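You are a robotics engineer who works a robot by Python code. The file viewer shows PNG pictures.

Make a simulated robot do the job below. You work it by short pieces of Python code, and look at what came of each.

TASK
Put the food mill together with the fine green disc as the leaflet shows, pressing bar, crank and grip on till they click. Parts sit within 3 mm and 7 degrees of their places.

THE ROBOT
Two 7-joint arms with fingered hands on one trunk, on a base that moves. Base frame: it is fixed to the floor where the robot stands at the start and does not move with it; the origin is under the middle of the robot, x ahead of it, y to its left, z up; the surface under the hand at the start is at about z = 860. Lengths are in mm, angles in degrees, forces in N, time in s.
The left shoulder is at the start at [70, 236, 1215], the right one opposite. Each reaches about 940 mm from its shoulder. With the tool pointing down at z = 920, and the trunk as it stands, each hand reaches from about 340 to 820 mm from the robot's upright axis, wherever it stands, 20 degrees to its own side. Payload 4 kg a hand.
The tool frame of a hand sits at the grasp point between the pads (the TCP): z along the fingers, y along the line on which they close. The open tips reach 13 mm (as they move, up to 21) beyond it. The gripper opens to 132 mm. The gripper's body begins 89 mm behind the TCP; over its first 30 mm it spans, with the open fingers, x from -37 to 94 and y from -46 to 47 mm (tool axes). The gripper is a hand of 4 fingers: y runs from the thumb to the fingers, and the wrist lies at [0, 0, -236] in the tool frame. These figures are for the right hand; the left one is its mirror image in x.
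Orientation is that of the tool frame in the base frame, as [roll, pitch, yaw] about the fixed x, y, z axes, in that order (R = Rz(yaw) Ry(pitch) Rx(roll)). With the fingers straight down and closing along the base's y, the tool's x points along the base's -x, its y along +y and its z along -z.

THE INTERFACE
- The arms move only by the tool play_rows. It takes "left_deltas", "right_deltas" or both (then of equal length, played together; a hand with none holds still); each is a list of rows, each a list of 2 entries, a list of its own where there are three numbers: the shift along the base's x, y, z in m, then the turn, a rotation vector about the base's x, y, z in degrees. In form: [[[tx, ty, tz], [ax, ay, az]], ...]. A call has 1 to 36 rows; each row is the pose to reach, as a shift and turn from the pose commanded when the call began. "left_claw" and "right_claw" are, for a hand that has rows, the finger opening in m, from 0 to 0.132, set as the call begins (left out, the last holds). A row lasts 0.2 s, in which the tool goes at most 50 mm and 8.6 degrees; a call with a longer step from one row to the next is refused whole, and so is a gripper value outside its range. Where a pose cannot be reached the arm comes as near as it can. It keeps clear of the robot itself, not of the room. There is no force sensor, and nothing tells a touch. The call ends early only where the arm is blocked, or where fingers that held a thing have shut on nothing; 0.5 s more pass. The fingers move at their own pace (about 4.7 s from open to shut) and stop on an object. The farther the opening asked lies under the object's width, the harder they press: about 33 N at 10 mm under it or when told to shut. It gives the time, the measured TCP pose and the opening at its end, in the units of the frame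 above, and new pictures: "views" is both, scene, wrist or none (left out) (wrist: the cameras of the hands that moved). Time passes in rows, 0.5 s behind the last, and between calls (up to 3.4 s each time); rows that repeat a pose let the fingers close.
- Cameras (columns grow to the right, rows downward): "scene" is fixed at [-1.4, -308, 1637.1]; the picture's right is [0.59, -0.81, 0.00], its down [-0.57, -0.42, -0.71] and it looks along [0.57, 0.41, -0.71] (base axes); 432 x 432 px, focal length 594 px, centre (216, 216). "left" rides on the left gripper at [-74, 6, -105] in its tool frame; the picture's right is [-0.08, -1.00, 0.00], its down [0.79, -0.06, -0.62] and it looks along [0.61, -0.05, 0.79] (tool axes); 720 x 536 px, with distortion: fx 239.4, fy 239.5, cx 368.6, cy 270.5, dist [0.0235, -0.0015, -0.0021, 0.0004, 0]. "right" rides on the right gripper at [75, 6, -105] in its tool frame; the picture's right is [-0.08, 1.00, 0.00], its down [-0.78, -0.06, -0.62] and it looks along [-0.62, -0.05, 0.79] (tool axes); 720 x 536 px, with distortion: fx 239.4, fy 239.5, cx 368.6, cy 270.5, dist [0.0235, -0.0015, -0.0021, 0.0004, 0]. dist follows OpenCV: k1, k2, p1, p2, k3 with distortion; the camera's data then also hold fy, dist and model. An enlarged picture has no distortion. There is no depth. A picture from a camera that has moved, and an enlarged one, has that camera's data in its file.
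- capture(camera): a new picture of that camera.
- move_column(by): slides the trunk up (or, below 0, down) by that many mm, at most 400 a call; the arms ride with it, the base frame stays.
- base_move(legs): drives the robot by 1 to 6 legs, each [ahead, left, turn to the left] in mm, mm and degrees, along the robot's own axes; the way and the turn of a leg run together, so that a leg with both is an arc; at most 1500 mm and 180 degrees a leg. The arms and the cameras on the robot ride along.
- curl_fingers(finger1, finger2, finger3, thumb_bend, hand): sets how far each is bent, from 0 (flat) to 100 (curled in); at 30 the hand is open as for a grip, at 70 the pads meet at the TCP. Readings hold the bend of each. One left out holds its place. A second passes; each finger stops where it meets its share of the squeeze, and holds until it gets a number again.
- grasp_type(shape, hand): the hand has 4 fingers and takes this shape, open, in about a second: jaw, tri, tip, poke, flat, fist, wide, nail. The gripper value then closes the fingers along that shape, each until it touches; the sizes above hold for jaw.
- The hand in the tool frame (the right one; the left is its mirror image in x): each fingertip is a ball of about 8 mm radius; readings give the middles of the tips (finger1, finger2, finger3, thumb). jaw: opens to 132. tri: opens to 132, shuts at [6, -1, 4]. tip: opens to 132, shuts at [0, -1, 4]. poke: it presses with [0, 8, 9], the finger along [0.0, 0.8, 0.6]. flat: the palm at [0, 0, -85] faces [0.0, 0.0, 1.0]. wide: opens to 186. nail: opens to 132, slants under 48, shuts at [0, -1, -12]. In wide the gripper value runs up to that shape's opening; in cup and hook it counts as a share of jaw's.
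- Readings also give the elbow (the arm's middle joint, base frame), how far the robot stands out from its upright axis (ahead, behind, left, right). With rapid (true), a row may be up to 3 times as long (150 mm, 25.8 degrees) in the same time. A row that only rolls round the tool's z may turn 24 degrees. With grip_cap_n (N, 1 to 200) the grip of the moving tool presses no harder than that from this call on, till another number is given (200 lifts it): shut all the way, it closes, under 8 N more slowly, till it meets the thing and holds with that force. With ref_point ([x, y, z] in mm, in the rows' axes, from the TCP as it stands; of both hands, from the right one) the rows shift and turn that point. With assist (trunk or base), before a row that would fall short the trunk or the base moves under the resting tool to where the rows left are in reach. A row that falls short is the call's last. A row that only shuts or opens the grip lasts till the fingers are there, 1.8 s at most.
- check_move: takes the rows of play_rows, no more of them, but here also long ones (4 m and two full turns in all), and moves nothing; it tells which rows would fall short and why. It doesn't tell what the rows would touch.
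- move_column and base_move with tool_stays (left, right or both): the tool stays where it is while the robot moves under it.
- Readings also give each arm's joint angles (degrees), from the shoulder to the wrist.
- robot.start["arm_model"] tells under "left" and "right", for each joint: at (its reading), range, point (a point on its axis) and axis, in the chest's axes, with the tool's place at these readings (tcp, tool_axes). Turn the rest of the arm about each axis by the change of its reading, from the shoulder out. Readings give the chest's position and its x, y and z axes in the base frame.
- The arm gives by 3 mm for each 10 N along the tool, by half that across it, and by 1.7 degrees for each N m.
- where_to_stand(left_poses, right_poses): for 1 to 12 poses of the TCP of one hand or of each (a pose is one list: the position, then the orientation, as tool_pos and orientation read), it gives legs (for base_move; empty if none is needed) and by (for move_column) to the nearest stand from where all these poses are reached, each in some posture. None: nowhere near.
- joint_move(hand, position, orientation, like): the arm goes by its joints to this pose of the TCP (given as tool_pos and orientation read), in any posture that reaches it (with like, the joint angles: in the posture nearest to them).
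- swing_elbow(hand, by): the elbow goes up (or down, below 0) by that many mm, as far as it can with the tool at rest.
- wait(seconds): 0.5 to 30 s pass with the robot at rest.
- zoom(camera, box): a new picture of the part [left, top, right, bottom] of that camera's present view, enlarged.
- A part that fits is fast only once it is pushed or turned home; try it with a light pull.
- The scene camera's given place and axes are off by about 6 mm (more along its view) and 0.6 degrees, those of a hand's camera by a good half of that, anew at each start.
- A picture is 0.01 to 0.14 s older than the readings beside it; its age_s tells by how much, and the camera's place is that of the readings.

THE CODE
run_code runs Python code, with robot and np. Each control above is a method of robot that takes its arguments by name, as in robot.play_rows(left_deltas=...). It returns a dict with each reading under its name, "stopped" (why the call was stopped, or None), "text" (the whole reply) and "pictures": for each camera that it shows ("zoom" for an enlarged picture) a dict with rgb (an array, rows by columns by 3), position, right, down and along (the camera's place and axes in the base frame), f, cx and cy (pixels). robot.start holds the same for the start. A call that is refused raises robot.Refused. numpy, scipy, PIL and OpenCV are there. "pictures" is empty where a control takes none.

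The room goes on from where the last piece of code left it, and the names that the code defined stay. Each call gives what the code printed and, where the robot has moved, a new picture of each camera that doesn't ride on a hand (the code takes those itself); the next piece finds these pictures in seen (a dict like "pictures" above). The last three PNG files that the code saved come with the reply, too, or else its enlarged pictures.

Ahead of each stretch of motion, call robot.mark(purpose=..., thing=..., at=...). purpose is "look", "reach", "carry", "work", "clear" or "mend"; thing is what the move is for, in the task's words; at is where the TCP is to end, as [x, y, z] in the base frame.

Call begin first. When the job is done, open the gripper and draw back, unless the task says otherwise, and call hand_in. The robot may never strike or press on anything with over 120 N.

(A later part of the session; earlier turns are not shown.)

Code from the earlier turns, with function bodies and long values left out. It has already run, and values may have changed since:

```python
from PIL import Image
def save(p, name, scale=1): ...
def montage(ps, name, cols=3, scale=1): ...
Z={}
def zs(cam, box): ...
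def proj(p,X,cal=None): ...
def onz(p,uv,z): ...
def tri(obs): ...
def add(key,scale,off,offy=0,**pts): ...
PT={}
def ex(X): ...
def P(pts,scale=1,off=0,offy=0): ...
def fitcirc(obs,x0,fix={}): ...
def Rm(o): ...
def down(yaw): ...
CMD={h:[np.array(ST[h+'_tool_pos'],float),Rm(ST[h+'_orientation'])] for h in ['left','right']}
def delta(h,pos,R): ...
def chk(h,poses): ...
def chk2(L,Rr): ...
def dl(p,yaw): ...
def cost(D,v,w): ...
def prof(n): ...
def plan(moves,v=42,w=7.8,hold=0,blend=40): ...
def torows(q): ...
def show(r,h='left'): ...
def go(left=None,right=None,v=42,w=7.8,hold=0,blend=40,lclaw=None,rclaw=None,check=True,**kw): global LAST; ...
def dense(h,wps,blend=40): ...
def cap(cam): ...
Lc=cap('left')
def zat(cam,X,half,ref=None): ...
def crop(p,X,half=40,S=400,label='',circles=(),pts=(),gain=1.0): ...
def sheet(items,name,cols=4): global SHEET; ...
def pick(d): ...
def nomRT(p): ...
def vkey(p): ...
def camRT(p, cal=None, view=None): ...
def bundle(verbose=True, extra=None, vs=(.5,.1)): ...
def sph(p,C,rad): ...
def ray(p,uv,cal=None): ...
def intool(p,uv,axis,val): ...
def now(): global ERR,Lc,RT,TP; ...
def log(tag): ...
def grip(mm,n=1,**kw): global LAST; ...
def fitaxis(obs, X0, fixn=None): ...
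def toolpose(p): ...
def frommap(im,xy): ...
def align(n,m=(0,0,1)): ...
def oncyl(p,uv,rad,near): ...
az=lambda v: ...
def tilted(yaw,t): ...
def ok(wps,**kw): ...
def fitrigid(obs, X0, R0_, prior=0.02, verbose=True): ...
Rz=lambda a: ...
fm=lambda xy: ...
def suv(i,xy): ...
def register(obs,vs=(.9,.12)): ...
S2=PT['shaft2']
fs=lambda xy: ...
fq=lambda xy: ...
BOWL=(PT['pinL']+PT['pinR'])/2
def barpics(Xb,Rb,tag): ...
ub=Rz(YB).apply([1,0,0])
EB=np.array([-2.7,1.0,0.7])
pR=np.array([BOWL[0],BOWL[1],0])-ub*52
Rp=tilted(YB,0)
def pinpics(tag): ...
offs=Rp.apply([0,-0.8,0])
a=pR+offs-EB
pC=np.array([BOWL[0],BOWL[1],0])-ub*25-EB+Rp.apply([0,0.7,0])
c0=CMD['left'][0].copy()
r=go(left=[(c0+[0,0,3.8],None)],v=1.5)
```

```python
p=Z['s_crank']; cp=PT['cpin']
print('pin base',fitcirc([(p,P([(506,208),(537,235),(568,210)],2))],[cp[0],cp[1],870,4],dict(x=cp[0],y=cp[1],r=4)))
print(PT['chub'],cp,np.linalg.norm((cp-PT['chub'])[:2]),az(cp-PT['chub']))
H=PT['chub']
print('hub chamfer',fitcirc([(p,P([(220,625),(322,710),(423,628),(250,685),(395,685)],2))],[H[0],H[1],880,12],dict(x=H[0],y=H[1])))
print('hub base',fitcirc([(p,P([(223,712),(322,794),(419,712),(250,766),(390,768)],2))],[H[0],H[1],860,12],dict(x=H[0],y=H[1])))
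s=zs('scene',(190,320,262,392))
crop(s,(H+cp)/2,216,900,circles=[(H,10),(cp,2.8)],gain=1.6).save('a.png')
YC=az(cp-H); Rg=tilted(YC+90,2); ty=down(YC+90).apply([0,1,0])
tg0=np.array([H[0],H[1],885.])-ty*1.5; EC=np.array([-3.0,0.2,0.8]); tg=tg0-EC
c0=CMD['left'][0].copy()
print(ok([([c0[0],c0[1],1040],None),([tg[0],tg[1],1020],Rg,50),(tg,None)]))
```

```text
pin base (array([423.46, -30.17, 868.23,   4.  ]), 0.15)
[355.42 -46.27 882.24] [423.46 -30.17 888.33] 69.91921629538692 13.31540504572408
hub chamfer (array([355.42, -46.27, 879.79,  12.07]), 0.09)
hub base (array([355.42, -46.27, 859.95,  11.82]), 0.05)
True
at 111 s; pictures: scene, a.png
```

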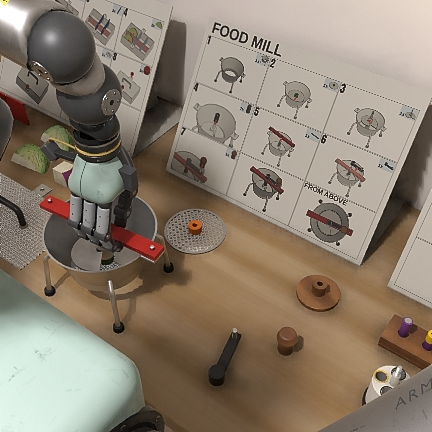

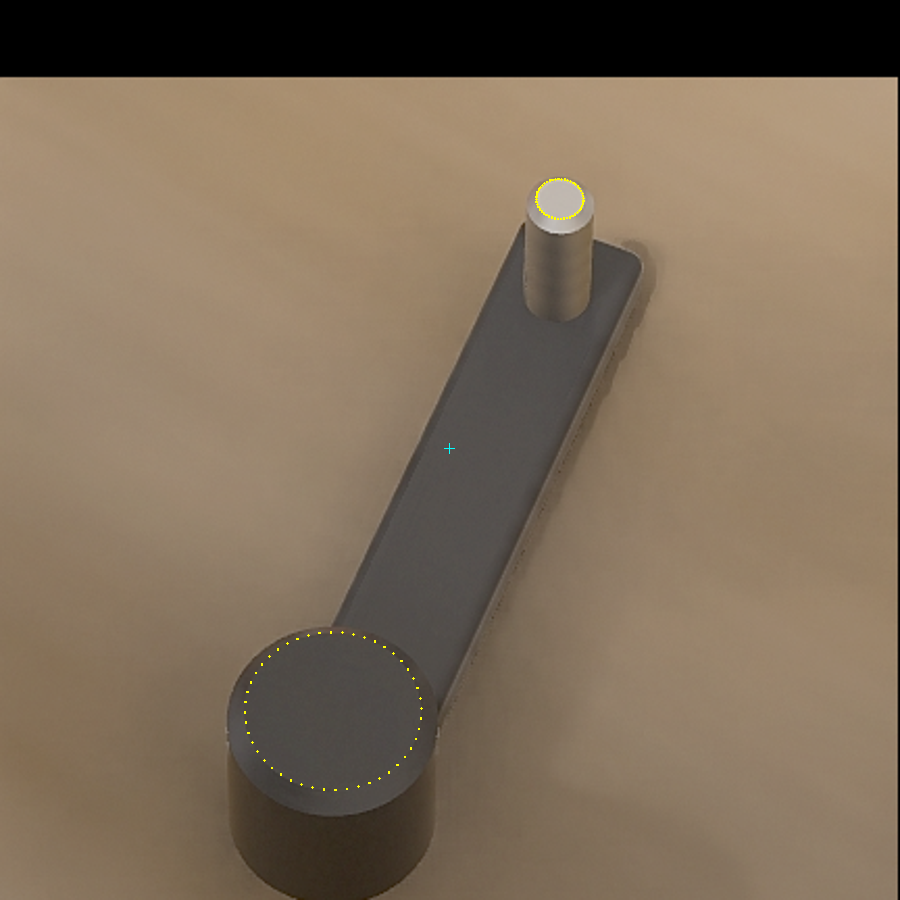

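```python
Rg=tilted(YC+90,1); tg0=np.array([H[0],H[1],882.8])-ty*1.5; tg=tg0-EC
robot.mark(purpose='clear',thing='bar',at=[400,170,1035])
r=robot.curl_fingers(finger1=58,finger2=58,finger3=58,thumb_bend=58,hand='left'); show(r)
c0=CMD['left'][0].copy()
r=go(left=[([c0[0],c0[1],1025],None,10),([c0[0]-4,c0[1]-20,1036],None)],v=25)
r=robot.grasp_type(shape='jaw',hand='left'); show(r)
robot.mark(purpose='reach',thing='crank',at=[float(v) for v in tg0])
r=go(left=[([tg[0],tg[1],1020],Rg,70),(tg,None)],v=24,lclaw=40)
now(); log('crank')
p=zat('left',TP,110,Lc); Z['l20']=p
crop(p,TP,270,1080,circles=[(H,10)],pts=[TP+RT@[0,1.5,TP[2]-882.3]],gain=1.8).save('a.png')
Sc=cap('scene'); 
for n in ['pinL','pinR','shaft2']: PT[n+'b']=PT[n].copy(); Z['s20'+n]=zat('scene',PT[n],36,Sc)
Z['r20']=zat('right',S2-[0,0,20],60); Z['r20c']=zat('right',(H+cp)/2,60); Z['l20c']=zat('left',cp,60,Lc)
sheet([('s20pinL','pinLb',25),('s20pinR','pinRb',25),('s20shaft2','shaft2b',25),('r20c','cpin',25),('r20','pinLb',25),('r20','pinRb',25),('r20','shaft2b',25),('l20','chub',90)],'b.png')
```

```text
t 112.4 stopped None | left [400.3, 178.0, 997.2] [179.9, 0.1, -84.0] cmd [402.7 176.  997.4] gap 48.8 tips [[-23.0, 28.3, 6.1], [-0.2, 28.6, 5.9], [23.6, 28.5, 4.5], [-0.4, -30.6, 2.0]] bend [57.0, 58.0, 57.0, 57.0] q [132.0, 39.3, -119.7, 132.4, -67.9, 22.2, 5.1]
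t 113.7 stopped None | left [394.8, 156.9, 1036.0] [-179.9, 0.2, -84.1] cmd [ 398.7  156.  1036. ] gap 49.4 tips [[-22.9, 29.0, 4.4], [0.0, 30.1, 5.1], [23.6, 28.5, 4.5], [-0.4, -30.6, 2.0]] bend [57.0, 57.0, 57.0, 56.0] q [136.1, 36.7, -116.1, 131.6, -68.5, 28.8, 8.0]
t 114.6 stopped None | left [394.8, 157.0, 1036.0] [-180.0, 0.1, -84.1] cmd [ 398.7  156.  1036. ] gap 131.4 tips [[-23.6, 71.6, 5.7], [0.5, 73.8, 5.7], [23.3, 72.2, 6.6], [-0.3, -73.0, 4.3]] bend [31.0, 31.0, 31.0, 32.0] q [136.1, 36.8, -116.2, 131.6, -68.5, 28.9, 7.9]
t 118.3 stopped None | left [357.0, -46.6, 883.7] [178.9, 0.1, -76.8] cmd [359.88 -46.13 882.  ] gap 39.9 tips [[-22.9, 28.0, 4.8], [-0.2, 29.0, 5.9], [22.4, 26.6, 5.0], [0.2, -29.0, 3.7]] bend [58.0, 58.0, 58.0, 58.0] q [113.7, -1.0, -115.1, 116.4, -56.5, 11.4, 38.6]
tool [358.86 -45.98 883.6 ] err [-1.02  0.15  1.6 ] rot err [-0.1   0.11 -0.12]
at 118 s; pictures: scene, a.png, b.png
```

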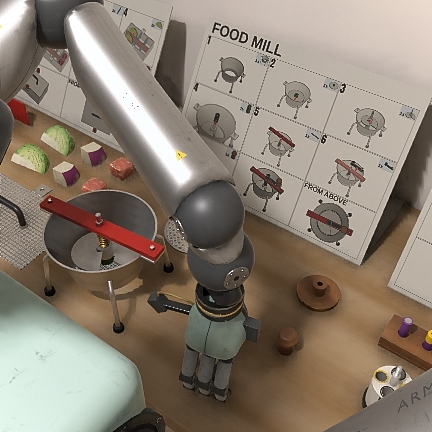

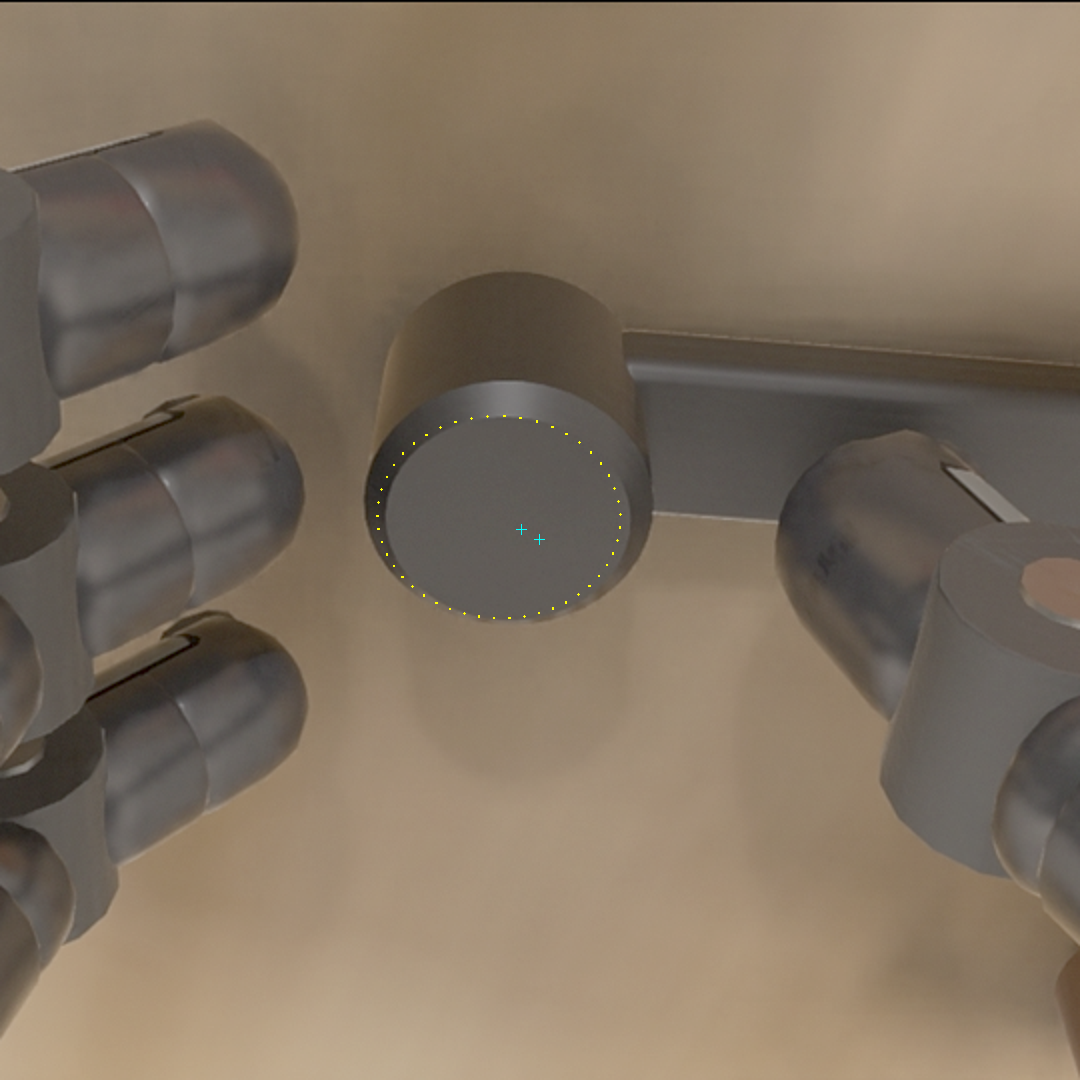

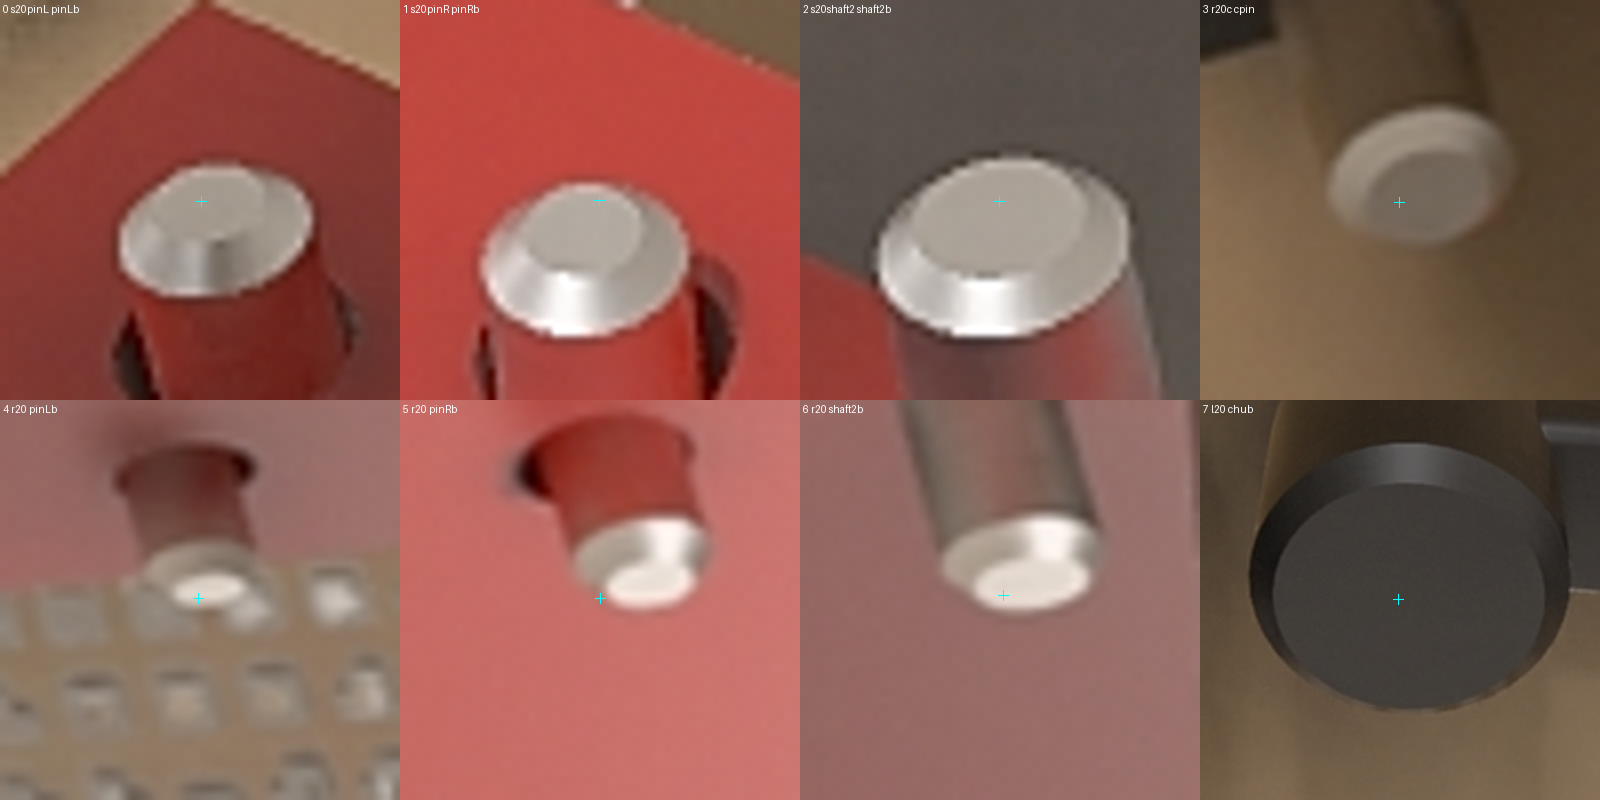

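```python
for i,n in enumerate(['pinL','pinR','shaft2']):
    PT[n+'b']=onz(Z['s20'+n],suv(i,[(208,204),(583,227),(999,217)][i]),PT[n][2]); print(n,PT[n+'b'],PT[n+'b']-PT[n])
S3=PT['shaft2b'].copy(); PLb=PT['pinLb'].copy(); PRb=PT['pinRb'].copy(); YB=az(PLb-PRb); BOWL=(PLb+PRb)/2; print(YB,BOWL)
c0,Rc0=CMD['left'][0].copy(),CMD['left'][1]
r=go(left=[(c0+Rc0.apply([-1.2,0.7,0])+[0,0,-1.0],None)],lclaw=12,grip_cap_n=20,hold=7)
now()
p=zat('left',TP,110,Lc)
crop(p,TP,270,1080,circles=[(H,10)],gain=1.8).save('a.png')
save(zat('right',(H+cp)/2,60),'b.png',1.5)
```

```text
pinL [388.14 297.28 999.67] [ 0.04 -0.25  0.  ]
pinR [406.98 106.06 999.65] [-1.1  -0.29  0.  ]
shaft2 [ 398.21  201.25 1015.64] [-0.48 -0.47  0.  ]
95.62757717312859 [397.56 201.67 999.66]
t 120.2 stopped None | left [355.8, -45.1, 883.1] [178.8, 0.1, -76.8] cmd [358.92 -45.12 881.01] gap 16.4 tips [[-22.8, 7.3, 2.4], [-0.3, 23.2, 5.9], [22.9, 5.6, 1.6], [0.5, -13.6, 1.0]] bend [71.0, 61.0, 72.0, 66.0] q [113.6, -0.9, -115.2, 116.7, -56.5, 11.1, 38.6]
tool [356.41 -45.99 883.03] err [-2.51 -0.87  2.02] rot err [-0.07  0.17 -0.07]
at 120 s; pictures: scene, a.png, b.png
```

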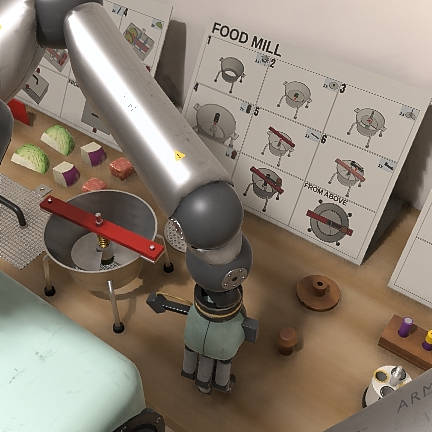

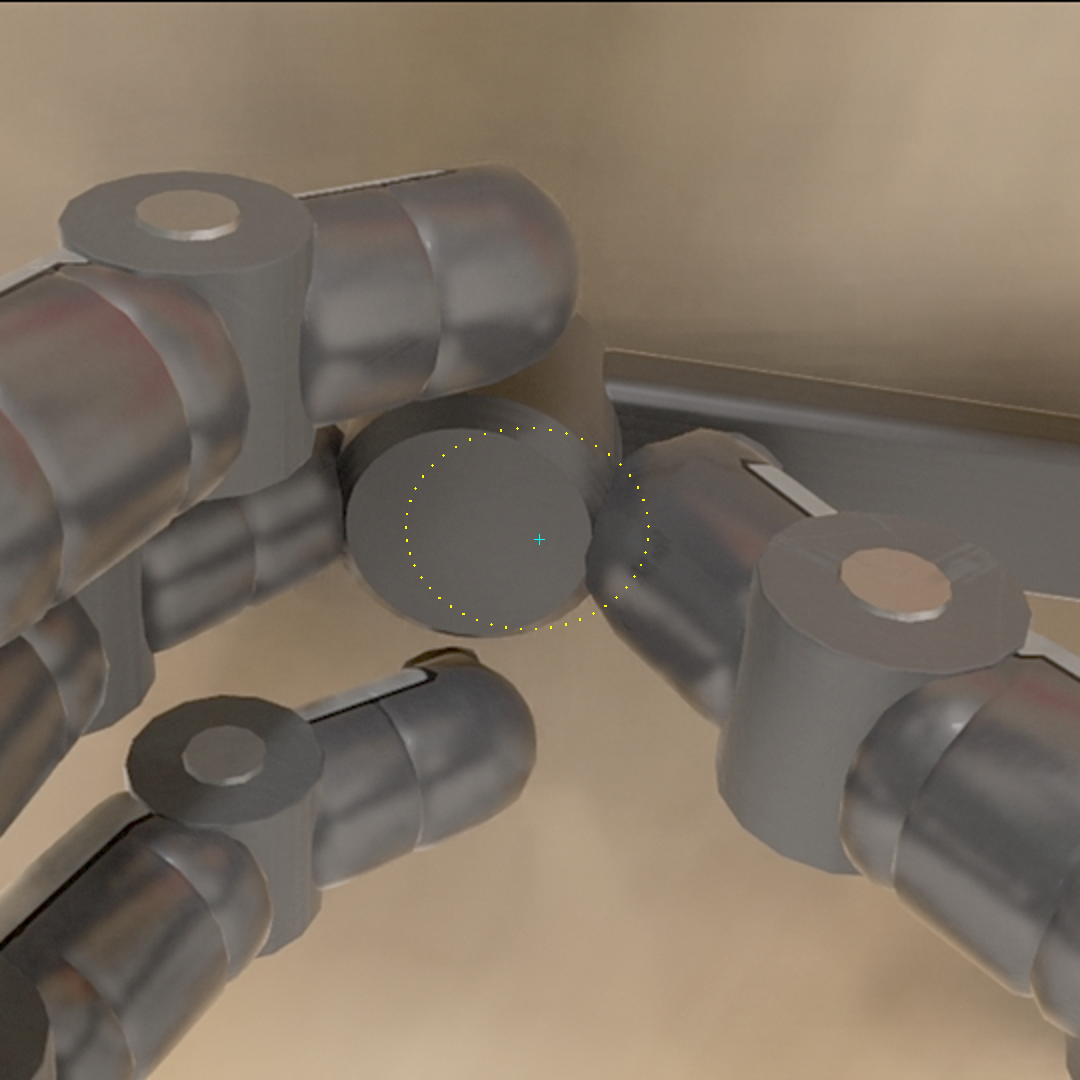

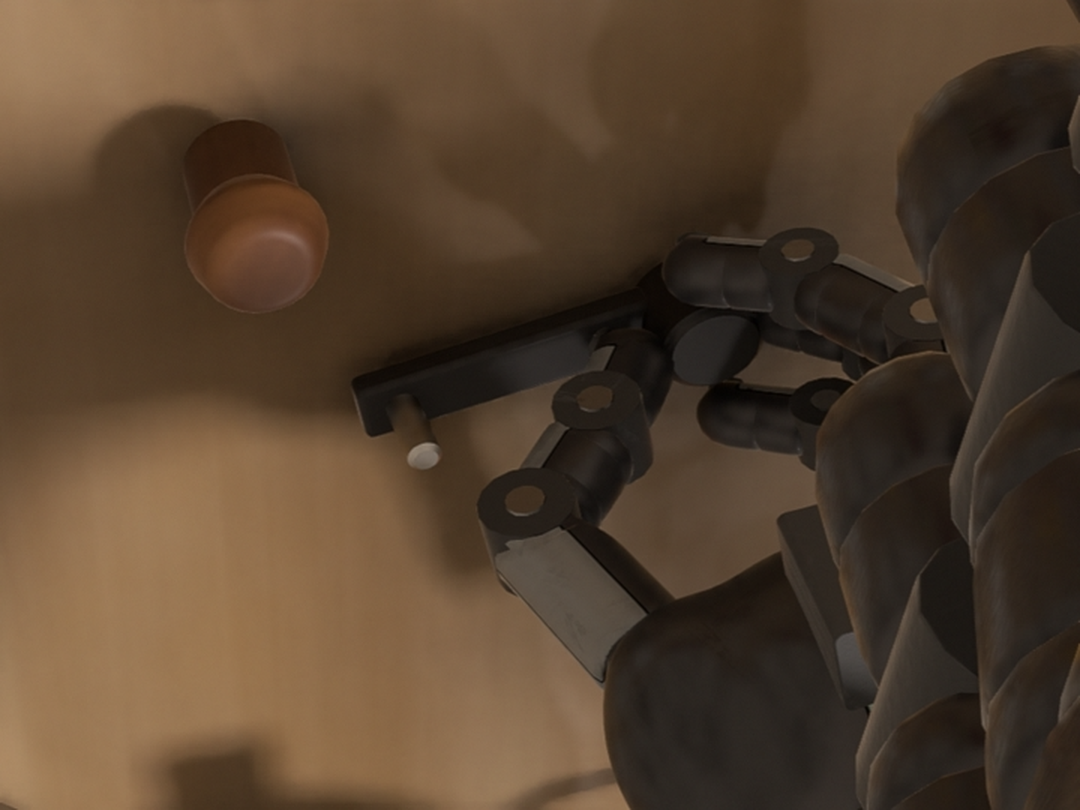

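```python
robot.mark(purpose='carry',thing='crank',at=[398,199,1024])
c0=CMD['left'][0].copy()
r=go(left=[(c0+[0,0,22],None)],v=6)
now()
l=zs('left',(258.6,130,578.6,370)); save(l,'a.png',2)
q=zat('right',(H+cp)/2+[0,0,20],60); save(q,'b.png',2)
for f in ['a.png','b.png']:
    a_=np.asarray(Image.open(f)); Image.fromarray((255*(a_/255.)**.6).astype(np.uint8)).save(f)
```

```text
t 122.5 stopped None | left [356.3, -44.3, 903.7] [178.9, 0.1, -76.8] cmd [358.92 -45.12 903.01] gap 13.9 tips [[-22.9, 12.9, 4.3], [-0.5, 20.4, 5.8], [22.3, 11.1, 3.6], [0.1, -18.5, 3.7]] bend [68.0, 63.0, 68.0, 66.0] q [115.8, 0.4, -113.0, 117.7, -57.7, 13.5, 39.0]
tool [357.14 -44.44 903.94] err [-1.79  0.69  0.93] rot err [-0.14  0.13 -0.1 ]
at 123 s; pictures: scene, a.png, b.png
```

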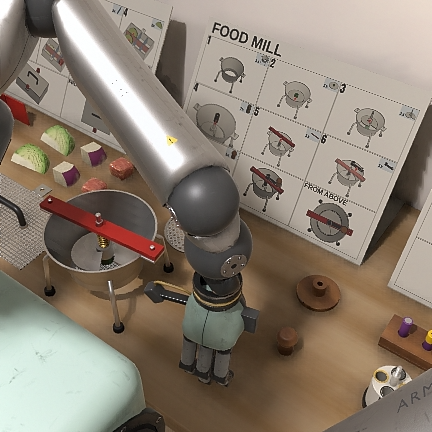

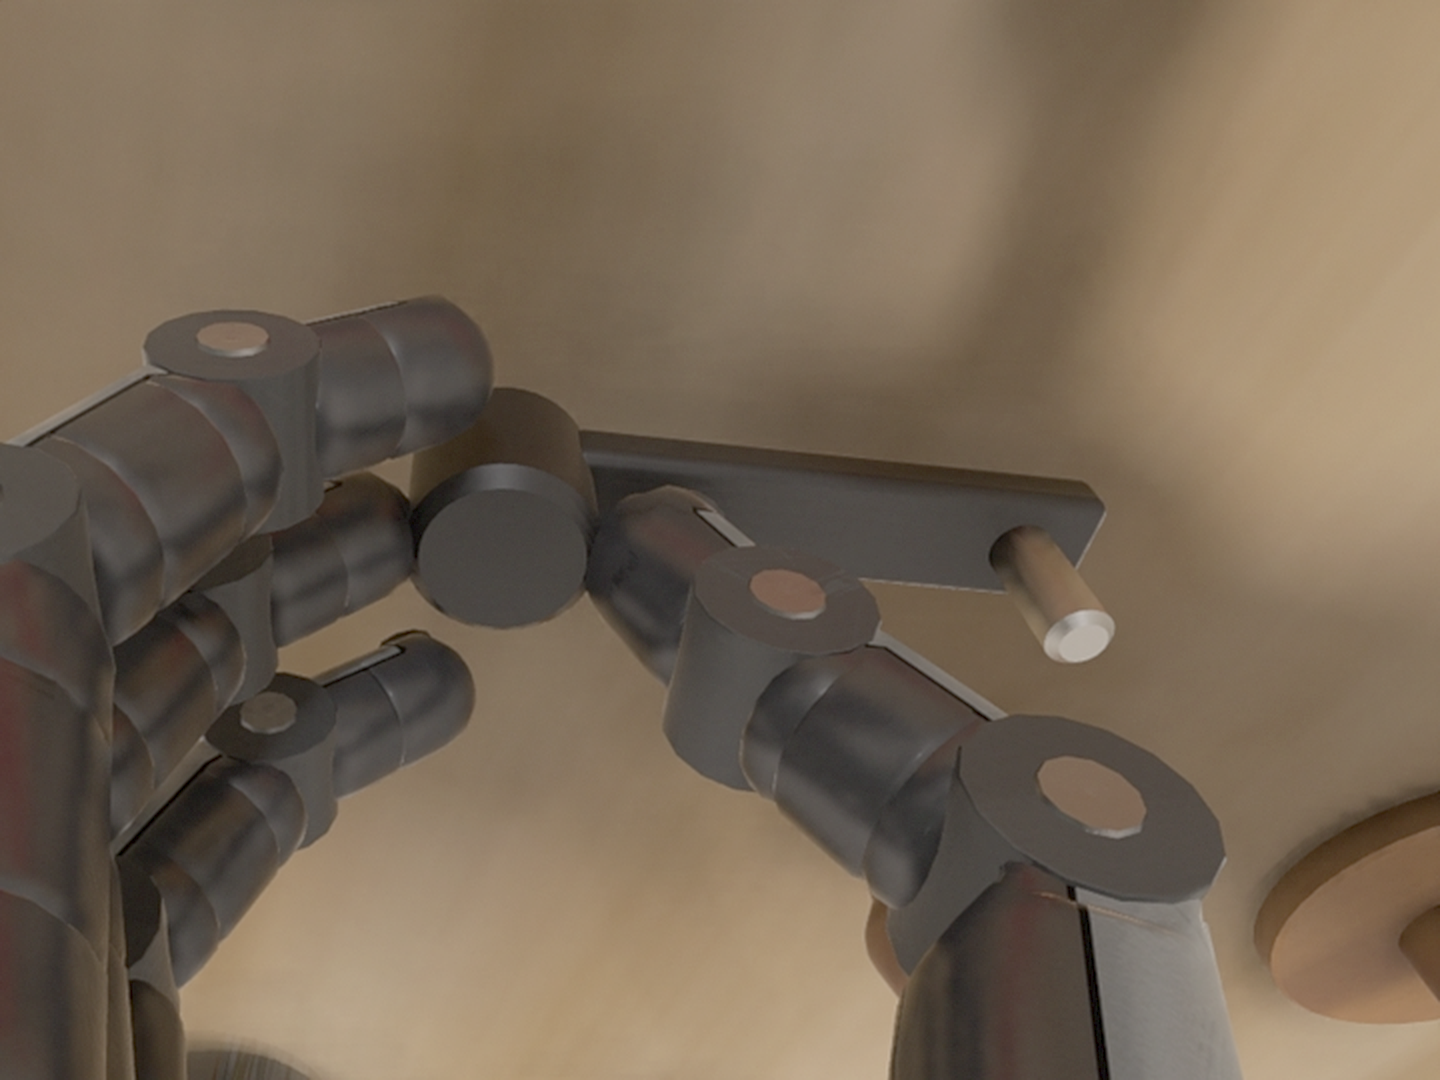

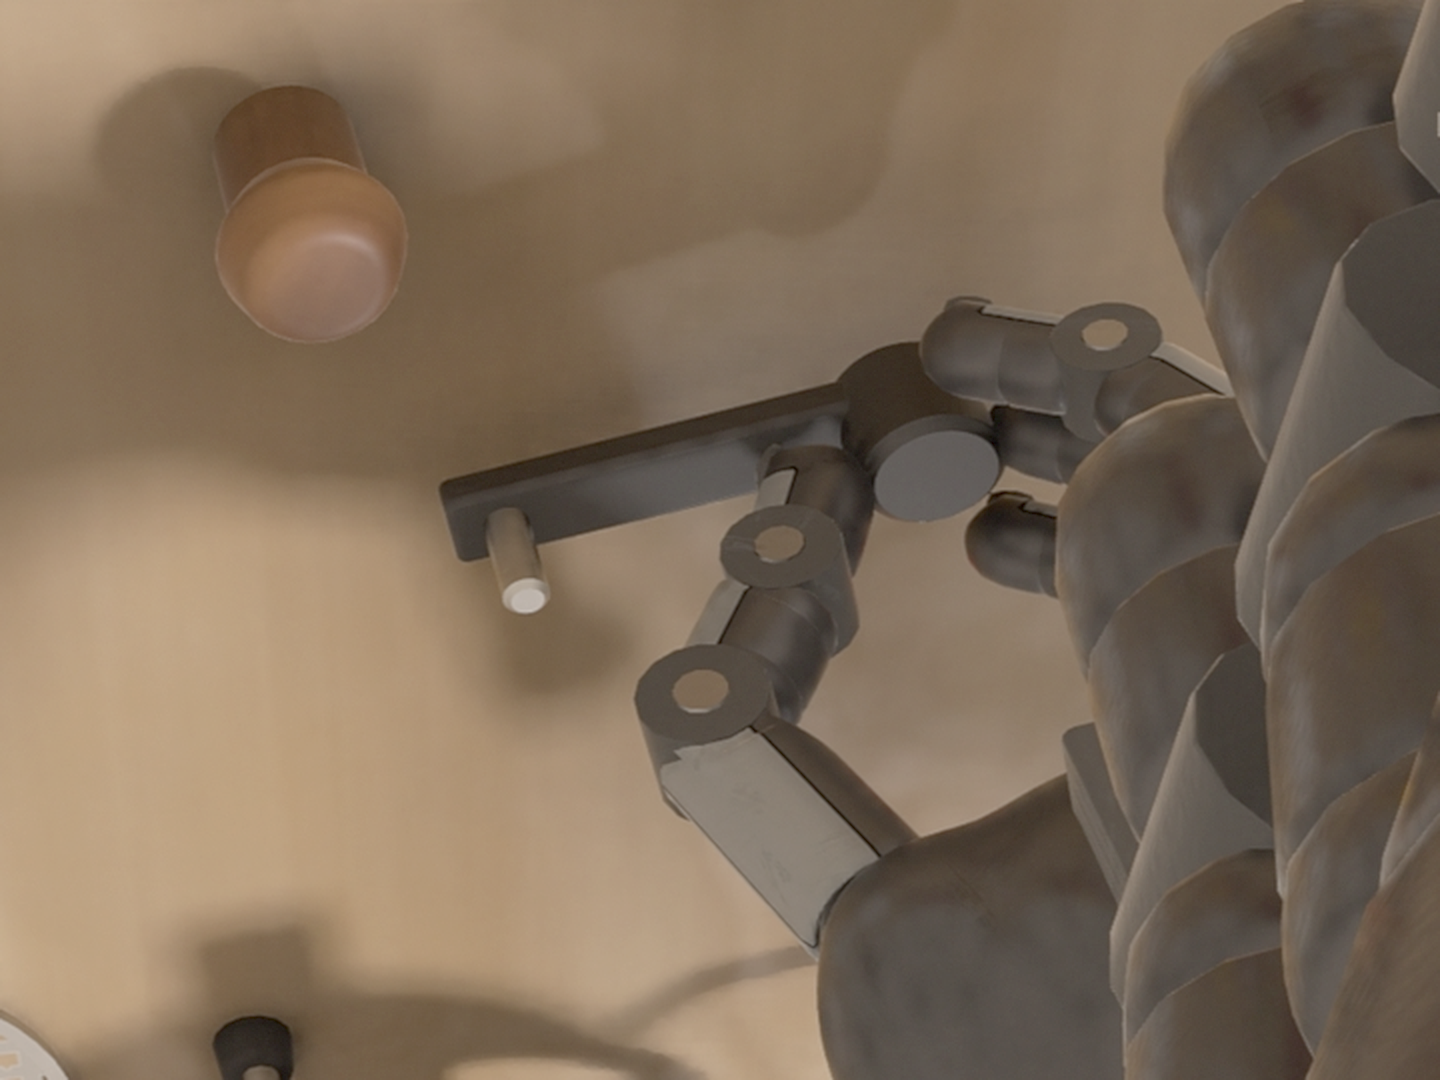

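```python
CP=[70,0,6.1]
obsL=lambda l:[(l,P((502,557),2),[0,0,0]),(l,P((1083,643),2),CP),(l,P([(505,388),(550,400),(575,425)],2),('circ',[0,0,-21.9],12)),(l,P([(1028,526),(992,548),(1005,534)],2),('circ',[70,0,-14],4))]
obs=obsL(l)+[(q,P((936,475),2),[0,0,0]),(q,P((527,599),2),CP),(q,P([(905,343),(862,357),(842,377)],2),('circ',[0,0,-21.9],12)),(q,P([(508,508),(490,516)],2),('circ',[70,0,-14],4))]
X,R,sh=fitrigid(obs,TP,Rz(YC))
TPt=TP+sh; print('in hand',(X-TPt)@RT)
dR=Rz(YB-180)*R.inv(); Rn=dR*CMD['left'][1]; print(np.degrees(dR.as_rotvec()))
tg=np.array([S3[0],S3[1],S3[2]+22+8])+dR.apply(TPt-X)-[-2.7,1.6,.6]; print(tg)
c0=CMD['left'][0].copy(); Rc0=CMD['left'][1]
wp=[([c0[0]+8,c0[1]+30,1058],Rz(55)*Rn,75),(tg+[0,0,9],Rn,7),(tg,None)]
r=go(left=wp,v=28,w=7.5)
now(); log('crank over')
l=zs('left',(258.6,130,578.6,370)); save(l,'a.png',2)
PT['kH']=S3+[0,0,30]; PT['kP']=PT['kH']+Rz(YB-180).apply(CP)
Sc=cap('scene'); Z['ks']=zat('scene',(PT['kH']+PT['kP'])/2-[0,0,15],42,Sc); Z['kr']=zat('right',S3,60)
save(Z['ks'],'b.png',2.5); save(Z['kr'],'c.png',2)
def bright(*fs):
    for f in fs:
        a_=np.asarray(Image.open(f)); Image.fromarray((255*(a_/255.)**.6).astype(np.uint8)).save(f)
bright('a.png','b.png','c.png')
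```

```text
X [353.85 -44.29 903.05] tilt [1.47 0.31] yaw 10.84 left shift [-1.28 -0.21 -0.4 ] sd [0.2  0.5  0.54 0.51 0.18 0.12] 
 res [0.42, 0.19, 0.22, 0.2, 0.38, 0.4, 0.35, 0.21]
in hand [-0.81  1.87  0.53]
[ -0.99  -1.37 -95.21]
[ 400.38  197.69 1045.59]
t 127.0 stopped None | left [398.9, 199.0, 1046.8] [-179.7, 0.1, -171.7] cmd [ 400.38  197.69 1045.59] gap 13.6 tips [[-23.2, 12.7, 3.8], [-0.5, 20.4, 5.8], [22.3, 11.1, 3.6], [0.1, -18.5, 3.7]] bend [68.0, 63.0, 68.0, 66.0] q [143.3, 41.8, -124.3, 132.2, -67.4, 30.7, -86.8]
tool [ 400.36  199.06 1046.81] err [-0.01  1.37  1.22] rot err [ 0.15 -0.04  0.12]
at 127 s; pictures: scene, a.png, b.png, c.png
```

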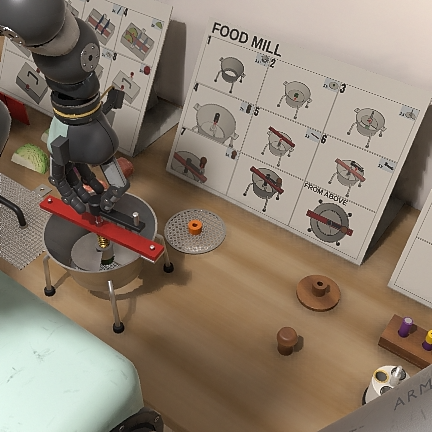

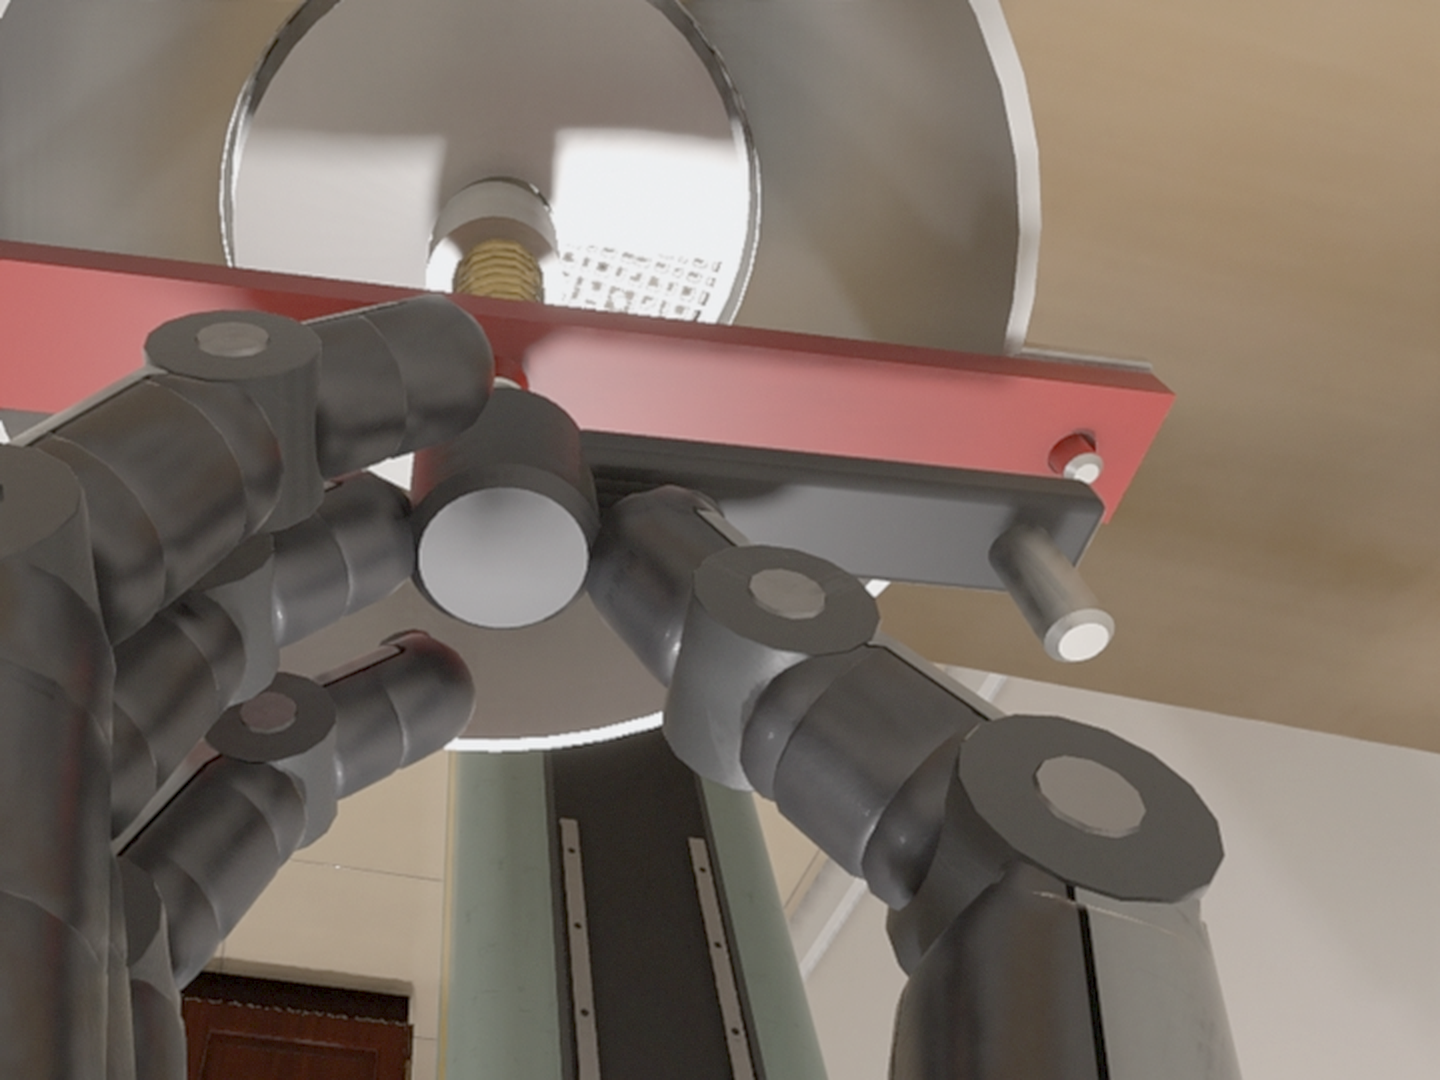

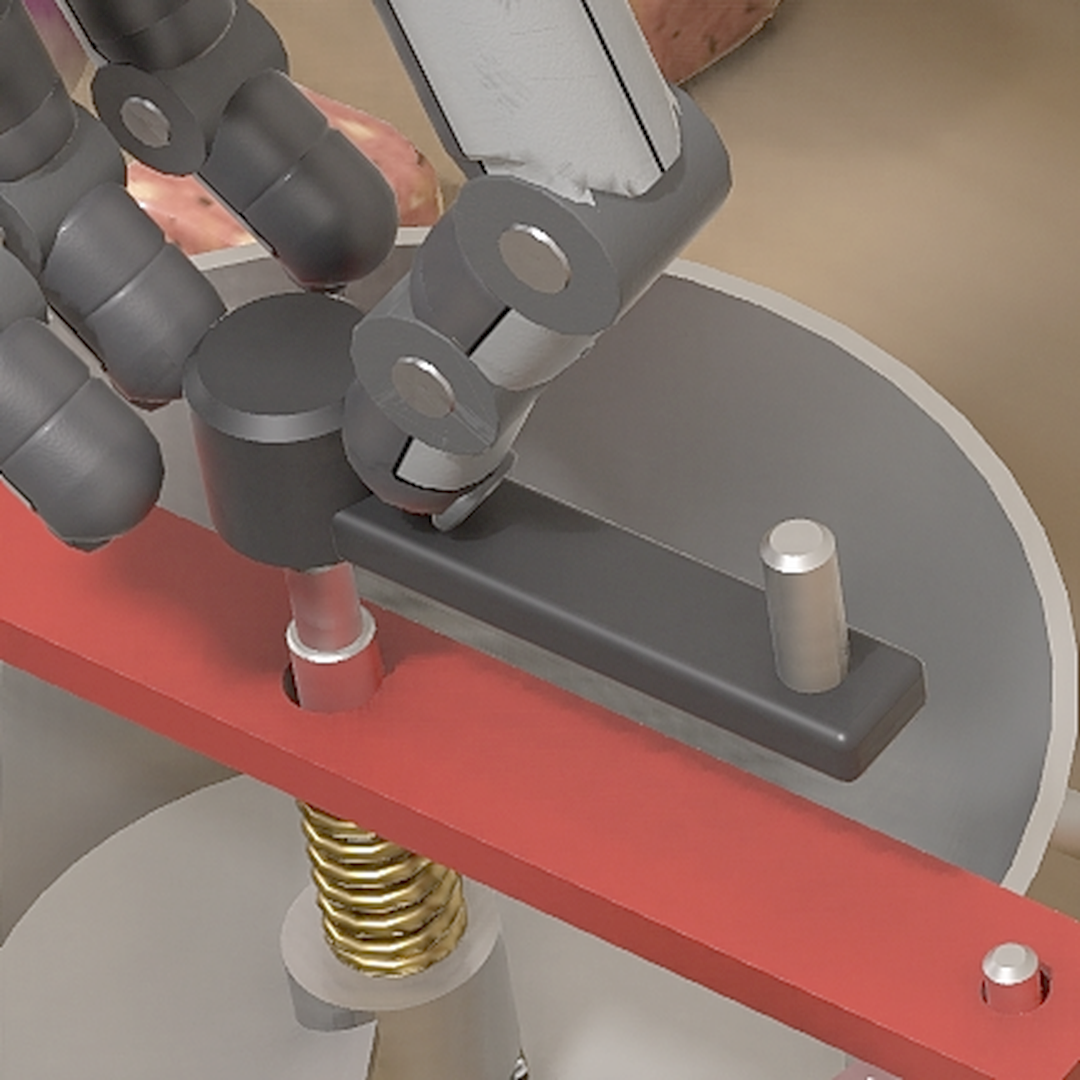

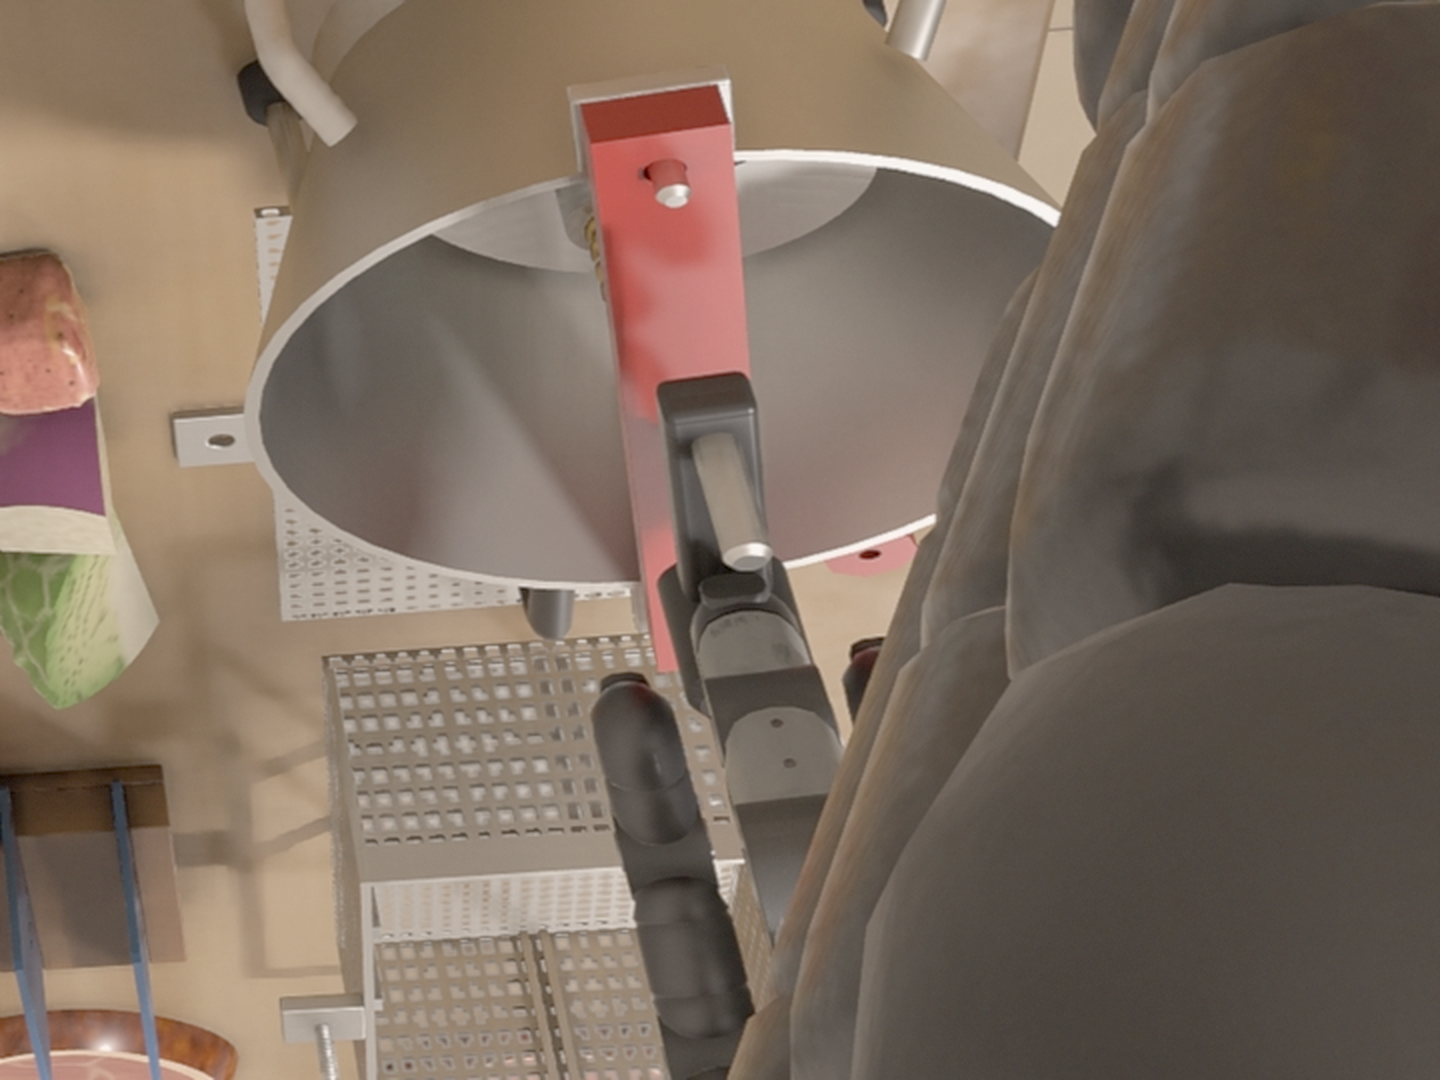

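```python
s=Z['ks']; q=Z['kr']; B2=[BOWL[0],BOWL[1]]
register([(q,P((675,200),2),PRb)])
register([(l,P((1086,472),2),PRb),(l,P([(218,190),(762,190),(733,320),(680,2),(305,2),(229,265)],2),('c',B2+[920.9],55.6)),(l,P([(1018,200),(972,0),(1008,345),(520,738),(640,719)],2),('c',B2+[985.6],83.25))])
obs=[(l,P((503,557),2),[0,0,0]),(l,P((1083,641),2),CP),(l,P([(505,388),(550,400),(577,425)],2),('circ',[0,0,-21.9],12)),(l,P([(1028,525),(991,548),(1005,533)],2),('circ',[70,0,-14],4)),
(s,P((797,536),2.5),CP),(s,P([(197,370),(300,293),(270,415),(340,398),(235,313),(220,403)],2.5),('circ',[0,0,0],10)),(s,P([(183,385),(212,517)],2.5),('cyl',[0,0,0],12)),(s,P([(240,553),(300,569),(270,565)],2.5),('circ',[0,0,-21.9],12)),(s,P([(778,672),(812,692),(848,664)],2.5),('circ',[70,0,-14],4)),
(q,P((749,563),2),CP),(q,P([(712,433),(694,443),(732,438)],2),('circ',[70,0,-14],4)),(q,P([(660,590),(686,692),(782,570),(798,620)],2),('cyl',[0,0,0],12))]
X,R,sh=fitrigid(obs,TP,Rz(YB-180))
print('socket',X+R.apply([0,0,-21.9]),'shaft',S3)
print('shoulder',fitcirc([(s,P([(286,635),(329,662),(375,626)],2.5))],[398,201,1001,5],dict(z=1001.0,r=5)))
now()
```

```text
reg right [ 0.21 -0.02 -0.07 -0.    0.04 -0.01] [0.01]
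reg left [-0.18 -0.18  1.55 -0.04 -0.05 -0.03] [0.12, 0.38, 0.18]
X [ 399.9   201.25 1043.96] tilt [0.04 0.39] yaw -83.89 left shift [ 0.32  0.37 -0.05] sd [0.09 0.12 0.13 0.1  0.28 0.08] 
 res [0.24, 0.21, 0.18, 0.13, 0.3, 0.29, 0.06, 0.08, 0.36, 0.05, 0.68, 0.74]
socket [ 399.89  201.1  1022.06] shaft [ 398.21  201.25 1015.64]
shoulder (array([ 398.17,  201.28, 1001.  ,    5.  ]), 0.05)
tool [ 399.44  199.14 1045.53] err [-0.94  1.45 -0.06] rot err [0.19 0.   0.12]
at 127 s; pictures: none, as the robot has not moved
```

```python
c0=CMD['left'][0].copy(); dR=Rz(YB-180)*R.inv(); Rn=dR*CMD['left'][1]
tg=c0+[-1.7,0.0,-20.0]
r=go(left=[(tg+[0,0,17.5],Rn,.8),(tg,None)],v=3.5)
now()
l=zs('left',(258.6,130,578.6,370)); save(l,'a.png',2); bright('a.png')
def crankpic(z,name):
    Hh=np.array([S3[0],S3[1],z]); Pp=Hh+Rz(YB-180).apply(CP)
    s=zs('scene',(80,180,164,264)); im=crop(s,onz(s,np.array([216.,216]),1010),216,1080,circles=[(Hh,10),(Hh-[0,0,21.9],12),(Pp,2.8),(PRb,1.8)],gain=1.7); im.save(name); return s
sA=crankpic(1023.9,'b.png')
```

```text
t 129.0 stopped None | left [396.0, 198.7, 1025.9] [-179.8, 0.0, -172.2] cmd [ 398.68  197.69 1025.59] gap 13.9 tips [[-22.6, 13.1, 3.0], [-0.2, 19.3, 6.3], [22.5, 12.4, 3.5], [0.1, -18.5, 3.7]] bend [67.0, 63.0, 68.0, 66.0] q [140.9, 42.0, -124.9, 133.4, -66.4, 27.4, -86.3]
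tool [ 395.65  198.56 1026.06] err [-3.03  0.87  0.47] rot err [-0.26  0.03  0.11]
at 129 s; pictures: scene, a.png, b.png
```

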